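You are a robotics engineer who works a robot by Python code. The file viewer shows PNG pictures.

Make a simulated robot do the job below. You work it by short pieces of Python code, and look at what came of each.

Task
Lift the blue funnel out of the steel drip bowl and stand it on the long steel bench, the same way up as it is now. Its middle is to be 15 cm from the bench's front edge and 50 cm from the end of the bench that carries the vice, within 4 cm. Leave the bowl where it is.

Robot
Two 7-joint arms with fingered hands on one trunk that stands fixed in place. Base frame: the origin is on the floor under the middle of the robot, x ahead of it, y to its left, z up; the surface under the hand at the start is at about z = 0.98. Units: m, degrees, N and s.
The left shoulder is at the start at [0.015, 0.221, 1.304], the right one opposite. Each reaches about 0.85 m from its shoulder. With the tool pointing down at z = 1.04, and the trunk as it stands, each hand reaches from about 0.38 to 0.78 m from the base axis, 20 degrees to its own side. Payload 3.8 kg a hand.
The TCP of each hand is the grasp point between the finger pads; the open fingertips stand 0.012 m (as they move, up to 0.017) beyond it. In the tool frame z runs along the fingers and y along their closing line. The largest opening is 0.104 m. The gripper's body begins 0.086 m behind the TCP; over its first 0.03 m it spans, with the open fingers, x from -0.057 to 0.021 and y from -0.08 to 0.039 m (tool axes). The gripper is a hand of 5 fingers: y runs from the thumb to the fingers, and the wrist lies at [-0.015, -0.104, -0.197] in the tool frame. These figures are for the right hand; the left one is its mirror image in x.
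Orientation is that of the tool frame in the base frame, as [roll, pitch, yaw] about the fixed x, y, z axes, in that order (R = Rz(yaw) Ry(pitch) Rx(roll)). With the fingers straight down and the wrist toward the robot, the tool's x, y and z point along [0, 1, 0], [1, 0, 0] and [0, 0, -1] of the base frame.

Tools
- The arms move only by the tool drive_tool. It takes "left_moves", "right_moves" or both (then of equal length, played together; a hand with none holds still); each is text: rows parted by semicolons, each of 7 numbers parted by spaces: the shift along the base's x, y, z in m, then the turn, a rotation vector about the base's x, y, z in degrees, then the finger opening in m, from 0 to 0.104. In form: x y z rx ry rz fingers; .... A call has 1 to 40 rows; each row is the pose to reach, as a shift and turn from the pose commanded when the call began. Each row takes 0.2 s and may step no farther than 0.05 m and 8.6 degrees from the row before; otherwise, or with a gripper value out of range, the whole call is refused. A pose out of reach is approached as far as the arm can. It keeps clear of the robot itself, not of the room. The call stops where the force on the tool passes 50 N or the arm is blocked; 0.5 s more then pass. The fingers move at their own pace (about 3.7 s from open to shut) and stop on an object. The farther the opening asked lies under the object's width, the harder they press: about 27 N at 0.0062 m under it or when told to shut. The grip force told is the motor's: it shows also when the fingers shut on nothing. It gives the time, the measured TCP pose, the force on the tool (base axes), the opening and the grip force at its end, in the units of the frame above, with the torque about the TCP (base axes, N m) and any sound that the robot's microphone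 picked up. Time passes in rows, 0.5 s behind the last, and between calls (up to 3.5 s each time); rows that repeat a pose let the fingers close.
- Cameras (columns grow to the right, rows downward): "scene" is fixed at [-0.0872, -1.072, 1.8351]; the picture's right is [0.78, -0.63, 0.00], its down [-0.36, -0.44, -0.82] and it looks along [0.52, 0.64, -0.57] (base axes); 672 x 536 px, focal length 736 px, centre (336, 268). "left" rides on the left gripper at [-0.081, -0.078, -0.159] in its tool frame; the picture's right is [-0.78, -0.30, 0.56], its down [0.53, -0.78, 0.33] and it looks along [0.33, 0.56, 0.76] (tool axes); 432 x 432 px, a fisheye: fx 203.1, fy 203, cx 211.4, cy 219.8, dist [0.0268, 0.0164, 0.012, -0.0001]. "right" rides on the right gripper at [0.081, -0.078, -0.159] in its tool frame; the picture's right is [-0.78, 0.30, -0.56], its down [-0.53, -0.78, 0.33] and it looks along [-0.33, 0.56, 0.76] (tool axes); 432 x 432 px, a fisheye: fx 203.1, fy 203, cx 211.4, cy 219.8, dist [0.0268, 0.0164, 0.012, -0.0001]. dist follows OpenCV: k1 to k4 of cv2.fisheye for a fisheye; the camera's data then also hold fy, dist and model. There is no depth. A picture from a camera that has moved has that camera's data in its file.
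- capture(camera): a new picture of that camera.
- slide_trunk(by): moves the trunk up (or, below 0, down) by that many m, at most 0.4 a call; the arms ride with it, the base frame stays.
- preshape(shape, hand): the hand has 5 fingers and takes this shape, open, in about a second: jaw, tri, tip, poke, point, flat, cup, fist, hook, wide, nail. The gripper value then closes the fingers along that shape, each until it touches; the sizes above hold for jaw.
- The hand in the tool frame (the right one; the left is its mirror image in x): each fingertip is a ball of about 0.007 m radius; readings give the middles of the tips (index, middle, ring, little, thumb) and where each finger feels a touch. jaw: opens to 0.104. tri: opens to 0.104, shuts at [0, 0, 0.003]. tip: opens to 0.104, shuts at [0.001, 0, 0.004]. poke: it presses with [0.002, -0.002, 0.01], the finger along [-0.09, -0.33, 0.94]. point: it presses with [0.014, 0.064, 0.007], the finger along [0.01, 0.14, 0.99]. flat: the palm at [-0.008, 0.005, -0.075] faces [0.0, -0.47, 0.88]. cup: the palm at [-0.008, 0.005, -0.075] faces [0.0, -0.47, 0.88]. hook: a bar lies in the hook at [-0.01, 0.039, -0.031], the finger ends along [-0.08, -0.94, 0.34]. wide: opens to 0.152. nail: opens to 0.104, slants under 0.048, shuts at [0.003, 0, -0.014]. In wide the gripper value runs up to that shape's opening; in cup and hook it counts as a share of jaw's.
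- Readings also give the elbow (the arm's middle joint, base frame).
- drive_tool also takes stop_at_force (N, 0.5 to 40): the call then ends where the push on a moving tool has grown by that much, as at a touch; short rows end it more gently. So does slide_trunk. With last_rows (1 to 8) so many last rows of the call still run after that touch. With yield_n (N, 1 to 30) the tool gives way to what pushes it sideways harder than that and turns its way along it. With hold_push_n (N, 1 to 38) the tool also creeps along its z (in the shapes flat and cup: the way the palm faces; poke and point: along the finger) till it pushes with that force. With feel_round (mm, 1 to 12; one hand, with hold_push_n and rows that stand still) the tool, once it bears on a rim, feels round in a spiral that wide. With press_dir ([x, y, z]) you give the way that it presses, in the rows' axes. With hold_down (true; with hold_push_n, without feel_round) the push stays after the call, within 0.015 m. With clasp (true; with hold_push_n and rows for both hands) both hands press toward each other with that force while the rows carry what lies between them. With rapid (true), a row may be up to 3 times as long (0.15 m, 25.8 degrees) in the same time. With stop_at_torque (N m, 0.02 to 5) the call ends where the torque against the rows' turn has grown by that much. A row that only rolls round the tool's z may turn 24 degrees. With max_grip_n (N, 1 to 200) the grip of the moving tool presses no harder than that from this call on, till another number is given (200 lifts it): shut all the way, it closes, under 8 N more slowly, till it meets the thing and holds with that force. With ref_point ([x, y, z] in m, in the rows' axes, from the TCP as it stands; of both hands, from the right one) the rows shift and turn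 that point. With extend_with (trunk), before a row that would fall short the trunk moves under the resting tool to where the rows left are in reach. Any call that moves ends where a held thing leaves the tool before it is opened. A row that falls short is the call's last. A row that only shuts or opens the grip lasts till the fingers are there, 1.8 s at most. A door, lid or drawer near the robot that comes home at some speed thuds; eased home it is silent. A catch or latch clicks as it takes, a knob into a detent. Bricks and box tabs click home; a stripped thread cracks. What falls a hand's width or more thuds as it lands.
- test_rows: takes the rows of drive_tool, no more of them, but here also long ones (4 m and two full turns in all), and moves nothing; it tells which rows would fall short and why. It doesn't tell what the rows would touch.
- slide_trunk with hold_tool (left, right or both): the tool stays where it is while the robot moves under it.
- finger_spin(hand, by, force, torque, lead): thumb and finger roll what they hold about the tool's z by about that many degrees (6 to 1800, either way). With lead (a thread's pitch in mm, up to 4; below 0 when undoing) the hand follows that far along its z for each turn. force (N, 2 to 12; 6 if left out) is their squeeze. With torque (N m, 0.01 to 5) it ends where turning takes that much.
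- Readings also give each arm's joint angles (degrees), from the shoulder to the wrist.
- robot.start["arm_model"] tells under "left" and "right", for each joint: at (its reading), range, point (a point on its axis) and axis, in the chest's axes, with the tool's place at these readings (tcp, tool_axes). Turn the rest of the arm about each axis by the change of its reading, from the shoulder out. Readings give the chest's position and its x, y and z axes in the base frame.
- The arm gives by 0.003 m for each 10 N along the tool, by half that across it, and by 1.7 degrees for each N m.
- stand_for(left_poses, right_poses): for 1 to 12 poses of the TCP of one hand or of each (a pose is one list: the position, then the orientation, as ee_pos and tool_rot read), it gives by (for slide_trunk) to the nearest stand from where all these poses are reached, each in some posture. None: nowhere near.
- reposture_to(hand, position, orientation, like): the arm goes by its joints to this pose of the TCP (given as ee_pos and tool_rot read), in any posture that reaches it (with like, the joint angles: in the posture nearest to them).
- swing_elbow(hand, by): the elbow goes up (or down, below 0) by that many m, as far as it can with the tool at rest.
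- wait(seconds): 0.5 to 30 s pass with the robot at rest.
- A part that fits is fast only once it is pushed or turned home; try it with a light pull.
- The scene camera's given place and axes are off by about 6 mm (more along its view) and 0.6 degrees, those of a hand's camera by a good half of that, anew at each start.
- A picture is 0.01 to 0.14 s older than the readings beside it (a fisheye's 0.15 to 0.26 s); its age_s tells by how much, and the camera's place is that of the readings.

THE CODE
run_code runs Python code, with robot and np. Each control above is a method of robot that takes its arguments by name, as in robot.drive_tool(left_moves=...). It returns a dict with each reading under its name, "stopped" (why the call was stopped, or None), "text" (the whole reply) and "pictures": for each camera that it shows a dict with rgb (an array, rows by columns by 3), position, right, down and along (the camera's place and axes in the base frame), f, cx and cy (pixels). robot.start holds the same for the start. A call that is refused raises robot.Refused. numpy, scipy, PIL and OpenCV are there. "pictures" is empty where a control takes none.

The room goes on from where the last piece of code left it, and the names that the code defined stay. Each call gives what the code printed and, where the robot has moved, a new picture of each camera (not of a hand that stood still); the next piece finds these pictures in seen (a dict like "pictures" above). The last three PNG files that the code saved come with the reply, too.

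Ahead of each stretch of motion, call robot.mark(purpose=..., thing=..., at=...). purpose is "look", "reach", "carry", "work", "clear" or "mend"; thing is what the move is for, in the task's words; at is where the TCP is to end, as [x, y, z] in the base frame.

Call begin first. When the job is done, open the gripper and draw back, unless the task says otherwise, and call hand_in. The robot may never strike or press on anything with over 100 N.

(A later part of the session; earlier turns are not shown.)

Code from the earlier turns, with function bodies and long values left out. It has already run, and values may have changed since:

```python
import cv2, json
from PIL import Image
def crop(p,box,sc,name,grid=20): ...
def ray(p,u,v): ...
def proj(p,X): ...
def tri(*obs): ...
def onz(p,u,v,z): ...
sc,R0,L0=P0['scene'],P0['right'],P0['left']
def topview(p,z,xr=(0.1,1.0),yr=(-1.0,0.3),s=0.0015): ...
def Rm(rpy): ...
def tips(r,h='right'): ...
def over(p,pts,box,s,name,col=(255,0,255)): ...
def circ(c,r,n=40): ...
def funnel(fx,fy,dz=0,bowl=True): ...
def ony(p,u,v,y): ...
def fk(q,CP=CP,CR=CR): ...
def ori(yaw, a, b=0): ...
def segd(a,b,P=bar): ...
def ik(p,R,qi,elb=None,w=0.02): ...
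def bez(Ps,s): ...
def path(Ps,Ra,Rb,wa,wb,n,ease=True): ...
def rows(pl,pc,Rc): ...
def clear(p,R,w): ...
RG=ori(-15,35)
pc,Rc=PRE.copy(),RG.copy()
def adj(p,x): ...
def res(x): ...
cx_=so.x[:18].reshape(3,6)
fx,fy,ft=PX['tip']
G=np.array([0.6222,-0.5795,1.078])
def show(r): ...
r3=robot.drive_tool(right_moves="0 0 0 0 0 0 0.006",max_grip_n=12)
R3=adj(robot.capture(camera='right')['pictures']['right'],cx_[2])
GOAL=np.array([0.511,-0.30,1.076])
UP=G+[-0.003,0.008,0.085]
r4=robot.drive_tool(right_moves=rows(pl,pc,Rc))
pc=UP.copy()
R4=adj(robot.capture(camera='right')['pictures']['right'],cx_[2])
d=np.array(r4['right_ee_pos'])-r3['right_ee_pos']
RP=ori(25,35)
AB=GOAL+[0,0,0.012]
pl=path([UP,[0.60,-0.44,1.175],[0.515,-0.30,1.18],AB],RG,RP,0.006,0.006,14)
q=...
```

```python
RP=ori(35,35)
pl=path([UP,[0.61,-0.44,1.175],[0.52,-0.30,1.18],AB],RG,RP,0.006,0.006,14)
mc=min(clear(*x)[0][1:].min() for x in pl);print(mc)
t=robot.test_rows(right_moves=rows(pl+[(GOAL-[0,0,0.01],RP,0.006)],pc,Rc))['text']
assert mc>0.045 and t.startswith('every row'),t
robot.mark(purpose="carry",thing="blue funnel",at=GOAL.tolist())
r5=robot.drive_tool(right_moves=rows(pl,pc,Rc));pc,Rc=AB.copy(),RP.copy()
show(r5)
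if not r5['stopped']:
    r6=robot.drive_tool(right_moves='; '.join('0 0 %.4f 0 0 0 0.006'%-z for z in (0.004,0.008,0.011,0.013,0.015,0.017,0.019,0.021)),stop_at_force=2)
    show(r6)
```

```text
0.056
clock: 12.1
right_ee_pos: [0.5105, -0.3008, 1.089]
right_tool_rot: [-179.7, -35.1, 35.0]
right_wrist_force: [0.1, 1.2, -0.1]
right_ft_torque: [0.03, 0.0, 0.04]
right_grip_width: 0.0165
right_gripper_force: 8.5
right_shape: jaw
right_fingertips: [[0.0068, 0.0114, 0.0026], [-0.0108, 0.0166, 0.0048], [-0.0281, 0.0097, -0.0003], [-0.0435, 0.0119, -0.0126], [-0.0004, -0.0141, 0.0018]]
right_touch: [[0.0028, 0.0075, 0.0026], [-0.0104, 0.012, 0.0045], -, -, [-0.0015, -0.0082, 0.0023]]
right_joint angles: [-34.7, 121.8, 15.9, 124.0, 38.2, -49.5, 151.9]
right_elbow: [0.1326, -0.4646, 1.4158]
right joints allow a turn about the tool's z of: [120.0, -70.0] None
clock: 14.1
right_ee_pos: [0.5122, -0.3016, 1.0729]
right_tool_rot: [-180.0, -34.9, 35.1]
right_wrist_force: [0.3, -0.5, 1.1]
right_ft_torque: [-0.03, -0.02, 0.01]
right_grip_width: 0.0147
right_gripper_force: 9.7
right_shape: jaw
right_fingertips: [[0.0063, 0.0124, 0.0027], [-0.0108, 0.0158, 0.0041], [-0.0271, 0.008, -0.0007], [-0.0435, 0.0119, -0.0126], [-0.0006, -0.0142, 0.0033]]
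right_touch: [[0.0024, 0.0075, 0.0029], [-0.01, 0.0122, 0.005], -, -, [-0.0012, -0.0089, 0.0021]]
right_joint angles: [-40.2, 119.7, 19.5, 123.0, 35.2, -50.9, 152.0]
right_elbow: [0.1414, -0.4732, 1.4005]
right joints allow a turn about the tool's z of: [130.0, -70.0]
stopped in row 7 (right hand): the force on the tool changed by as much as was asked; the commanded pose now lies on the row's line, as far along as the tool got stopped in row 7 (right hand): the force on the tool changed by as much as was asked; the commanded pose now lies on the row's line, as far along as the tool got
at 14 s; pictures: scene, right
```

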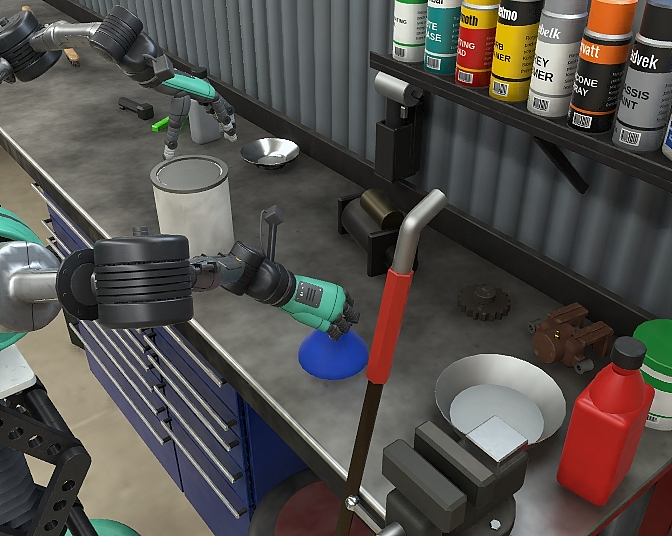

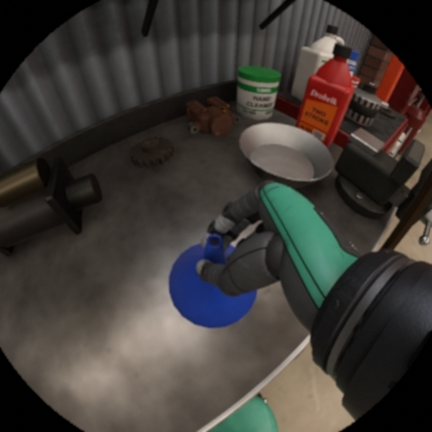

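```python
R6=adj(seen['right'],cx_[2]);S6=adj(seen['scene'],cx_[0])
ims=[]
for p in (S6,R6):
    im=topview(p,0.978,(0.25,0.85),(-0.9,-0.1),0.001)
    cv2.circle(im,(200,340),60,(255,0,255),1);cv2.line(im,(0,490),(700,490),(0,255,0),1);cv2.line(im,(700,0),(700,490),(0,255,0),1);ims.append(im)
Image.fromarray(np.vstack(ims)).save('a.png')
pc=np.array([0.511,-0.30,1.073])
OUT=pc-0.06*RP[:,2]+[0,0,0.06]
plo=[(pc,RP,0.04)]+path([pc,pc-0.03*RP[:,2]+[0,0,0.02],OUT],RP,RP,0.04,0.09,7)
print(OUT,clear(*plo[-1]),robot.test_rows(right_moves=rows(plo,pc,Rc))['text'])
```

```text
[ 0.48280922 -0.3197394   1.18214912] (array([0.318, 0.189, 0.148, 0.094]), array([ 0.321, -0.306,  1.335])) every row is in reach
right fingertips at the last pose, as now bent (base frame): [[0.495, -0.326, 1.184], [0.487, -0.337, 1.173], [0.468, -0.341, 1.168], [0.455, -0.354, 1.168], [0.476, -0.308, 1.181]]
at 14 s; pictures: scene, a.png
```

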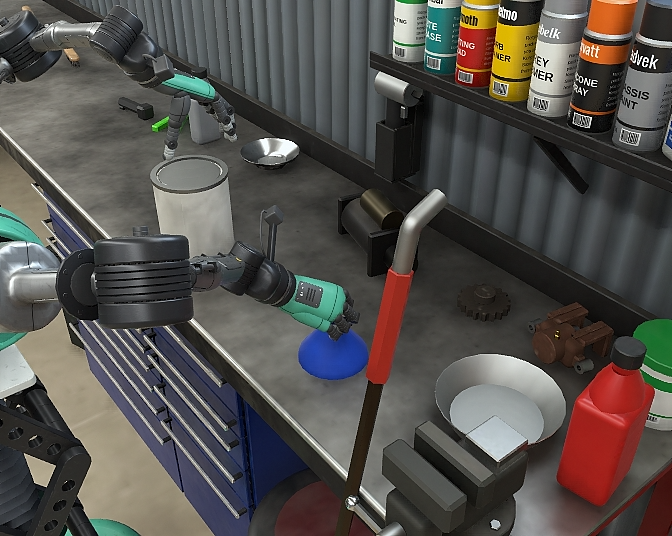

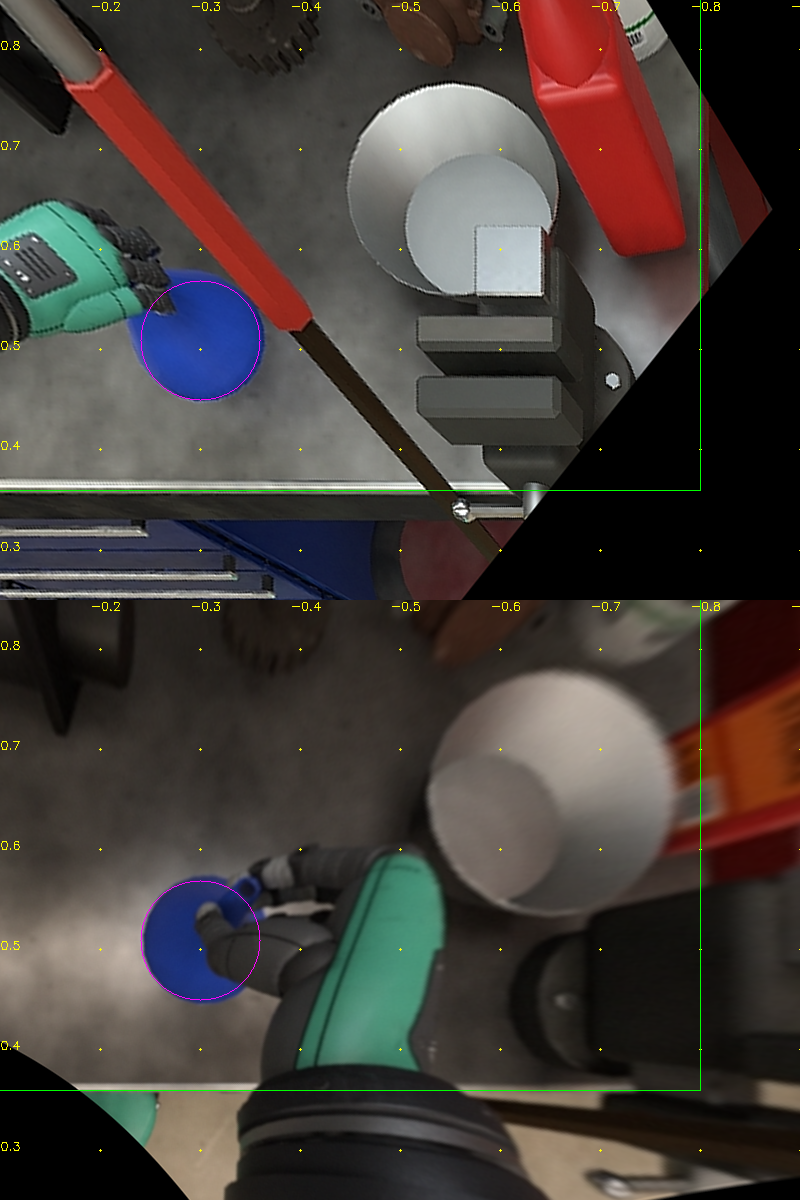

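```python
OUT=pc-0.06*RP[:,2]+[0,0,0.095]
plo=[(pc,RP,0.04)]+path([pc,pc-0.03*RP[:,2]+[0,0,0.03],OUT],RP,RP,0.04,0.09,8)
t=robot.test_rows(right_moves=rows(plo,pc,Rc))['text'];assert t.startswith('every row'),t
print(clear(*plo[-1]))
robot.mark(purpose="clear",thing="blue funnel",at=OUT.tolist())
r7=robot.drive_tool(right_moves=rows(plo,pc,Rc));show(r7)
R7=adj(robot.capture(camera='right')['pictures']['right'],cx_[2]);S7=adj(robot.capture(camera='scene')['pictures']['scene'],cx_[0]);L7=adj(robot.capture(camera='left')['pictures']['left'],cx_[1])
F=np.vstack([circ([0.51,-0.30,0.979],0.062),circ([0.51,-0.30,1.10],0.006,10)])
over(S7,F,(260,250,420,400),5,'a.png');over(L7,F,(280,130,432,280),5,'b.png')
Image.fromarray(np.clip(3*np.abs(S7['rgb'].astype(int)-sc['rgb'].astype(int)),0,255).astype(np.uint8)).save('c.png')
```

```text
(array([0.324, 0.189, 0.149, 0.093]), array([ 0.321, -0.306,  1.37 ]))
clock: 17.4
right_ee_pos: [0.4829, -0.3186, 1.2167]
right_tool_rot: [-179.8, -34.9, 35.1]
right_wrist_force: [-0.2, 0.2, -0.8]
right_ft_torque: [0.01, -0.03, 0.0]
right_grip_width: 0.0887
right_gripper_force: 0.0
right_shape: jaw
right_fingertips: [[0.0059, 0.0527, 0.0047], [-0.0103, 0.0522, 0.0038], [-0.0275, 0.0522, 0.0009], [-0.0429, 0.0524, -0.0165], [-0.0003, -0.0531, 0.0033]]
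right_joint angles: [-2.5, 111.2, 9.1, 128.7, 62.6, -59.4, 123.6]
right_elbow: [0.0505, -0.4917, 1.4135]
right joints allow a turn about the tool's z of: [120.0, -360.0] None
at 17 s; pictures: scene, right, a.png, b.png, c.png
```

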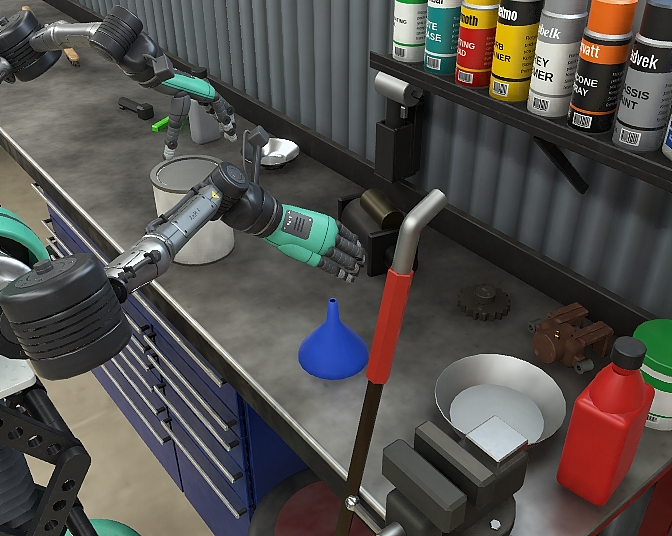

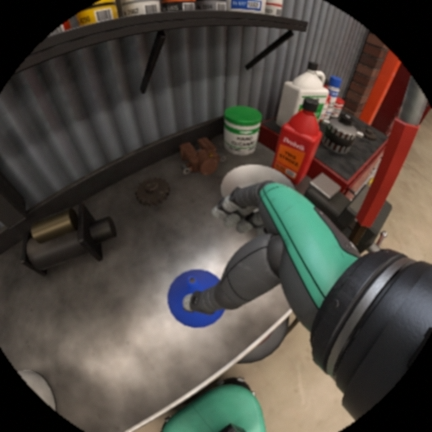

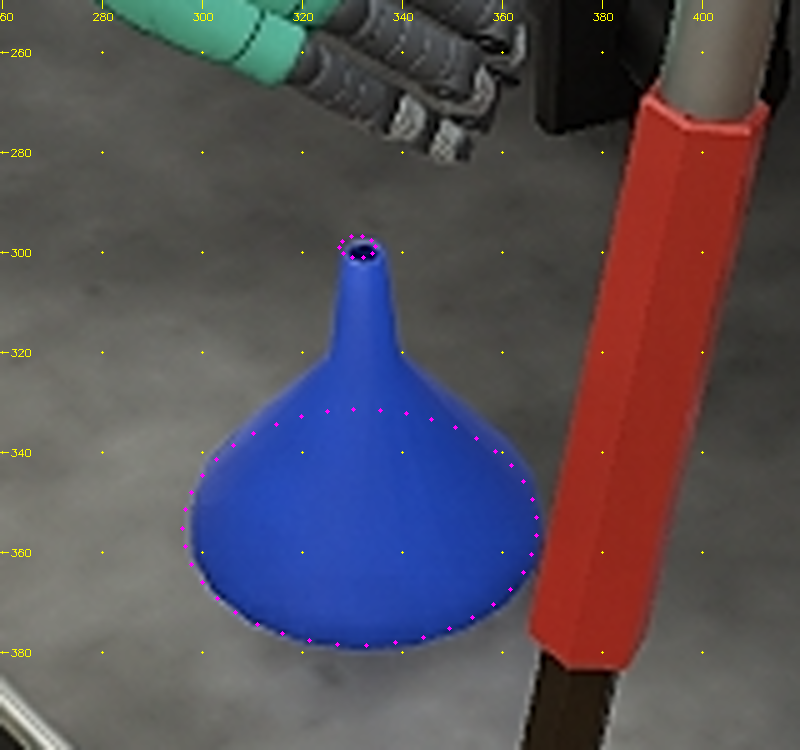

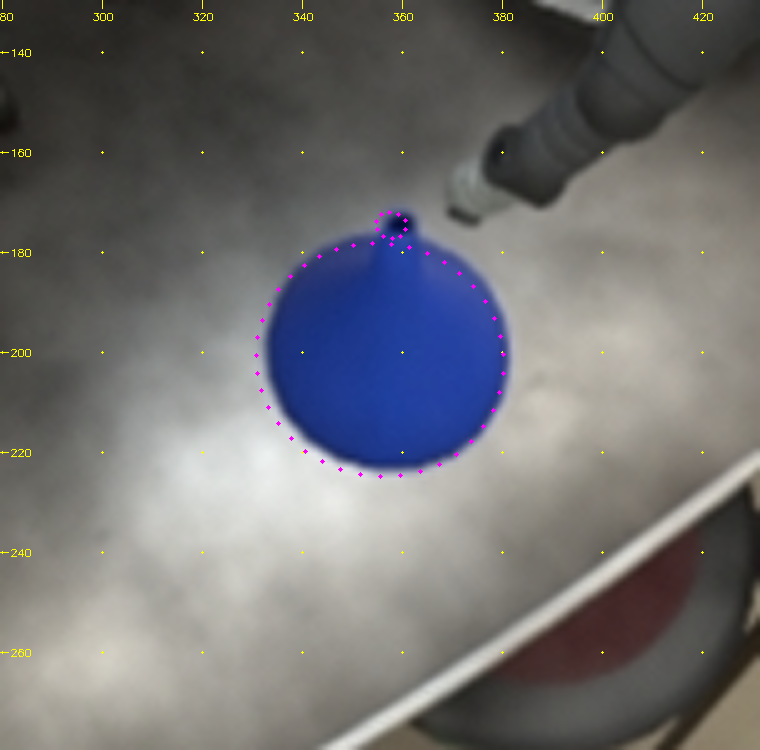

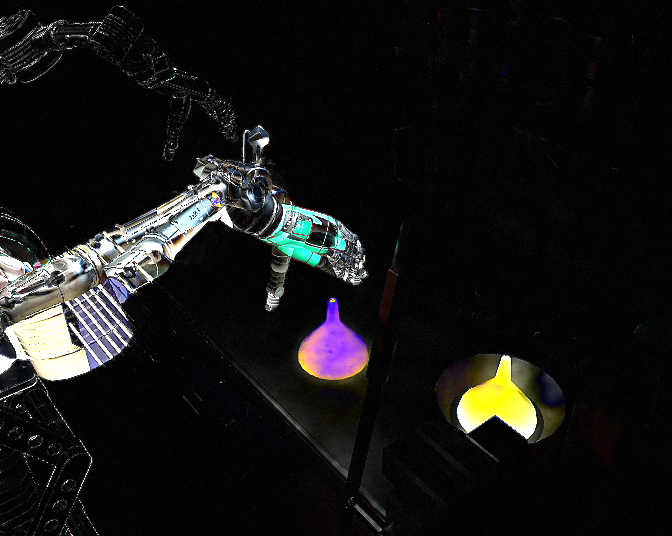

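Request:
hand_in()

```text
Handed in.
```

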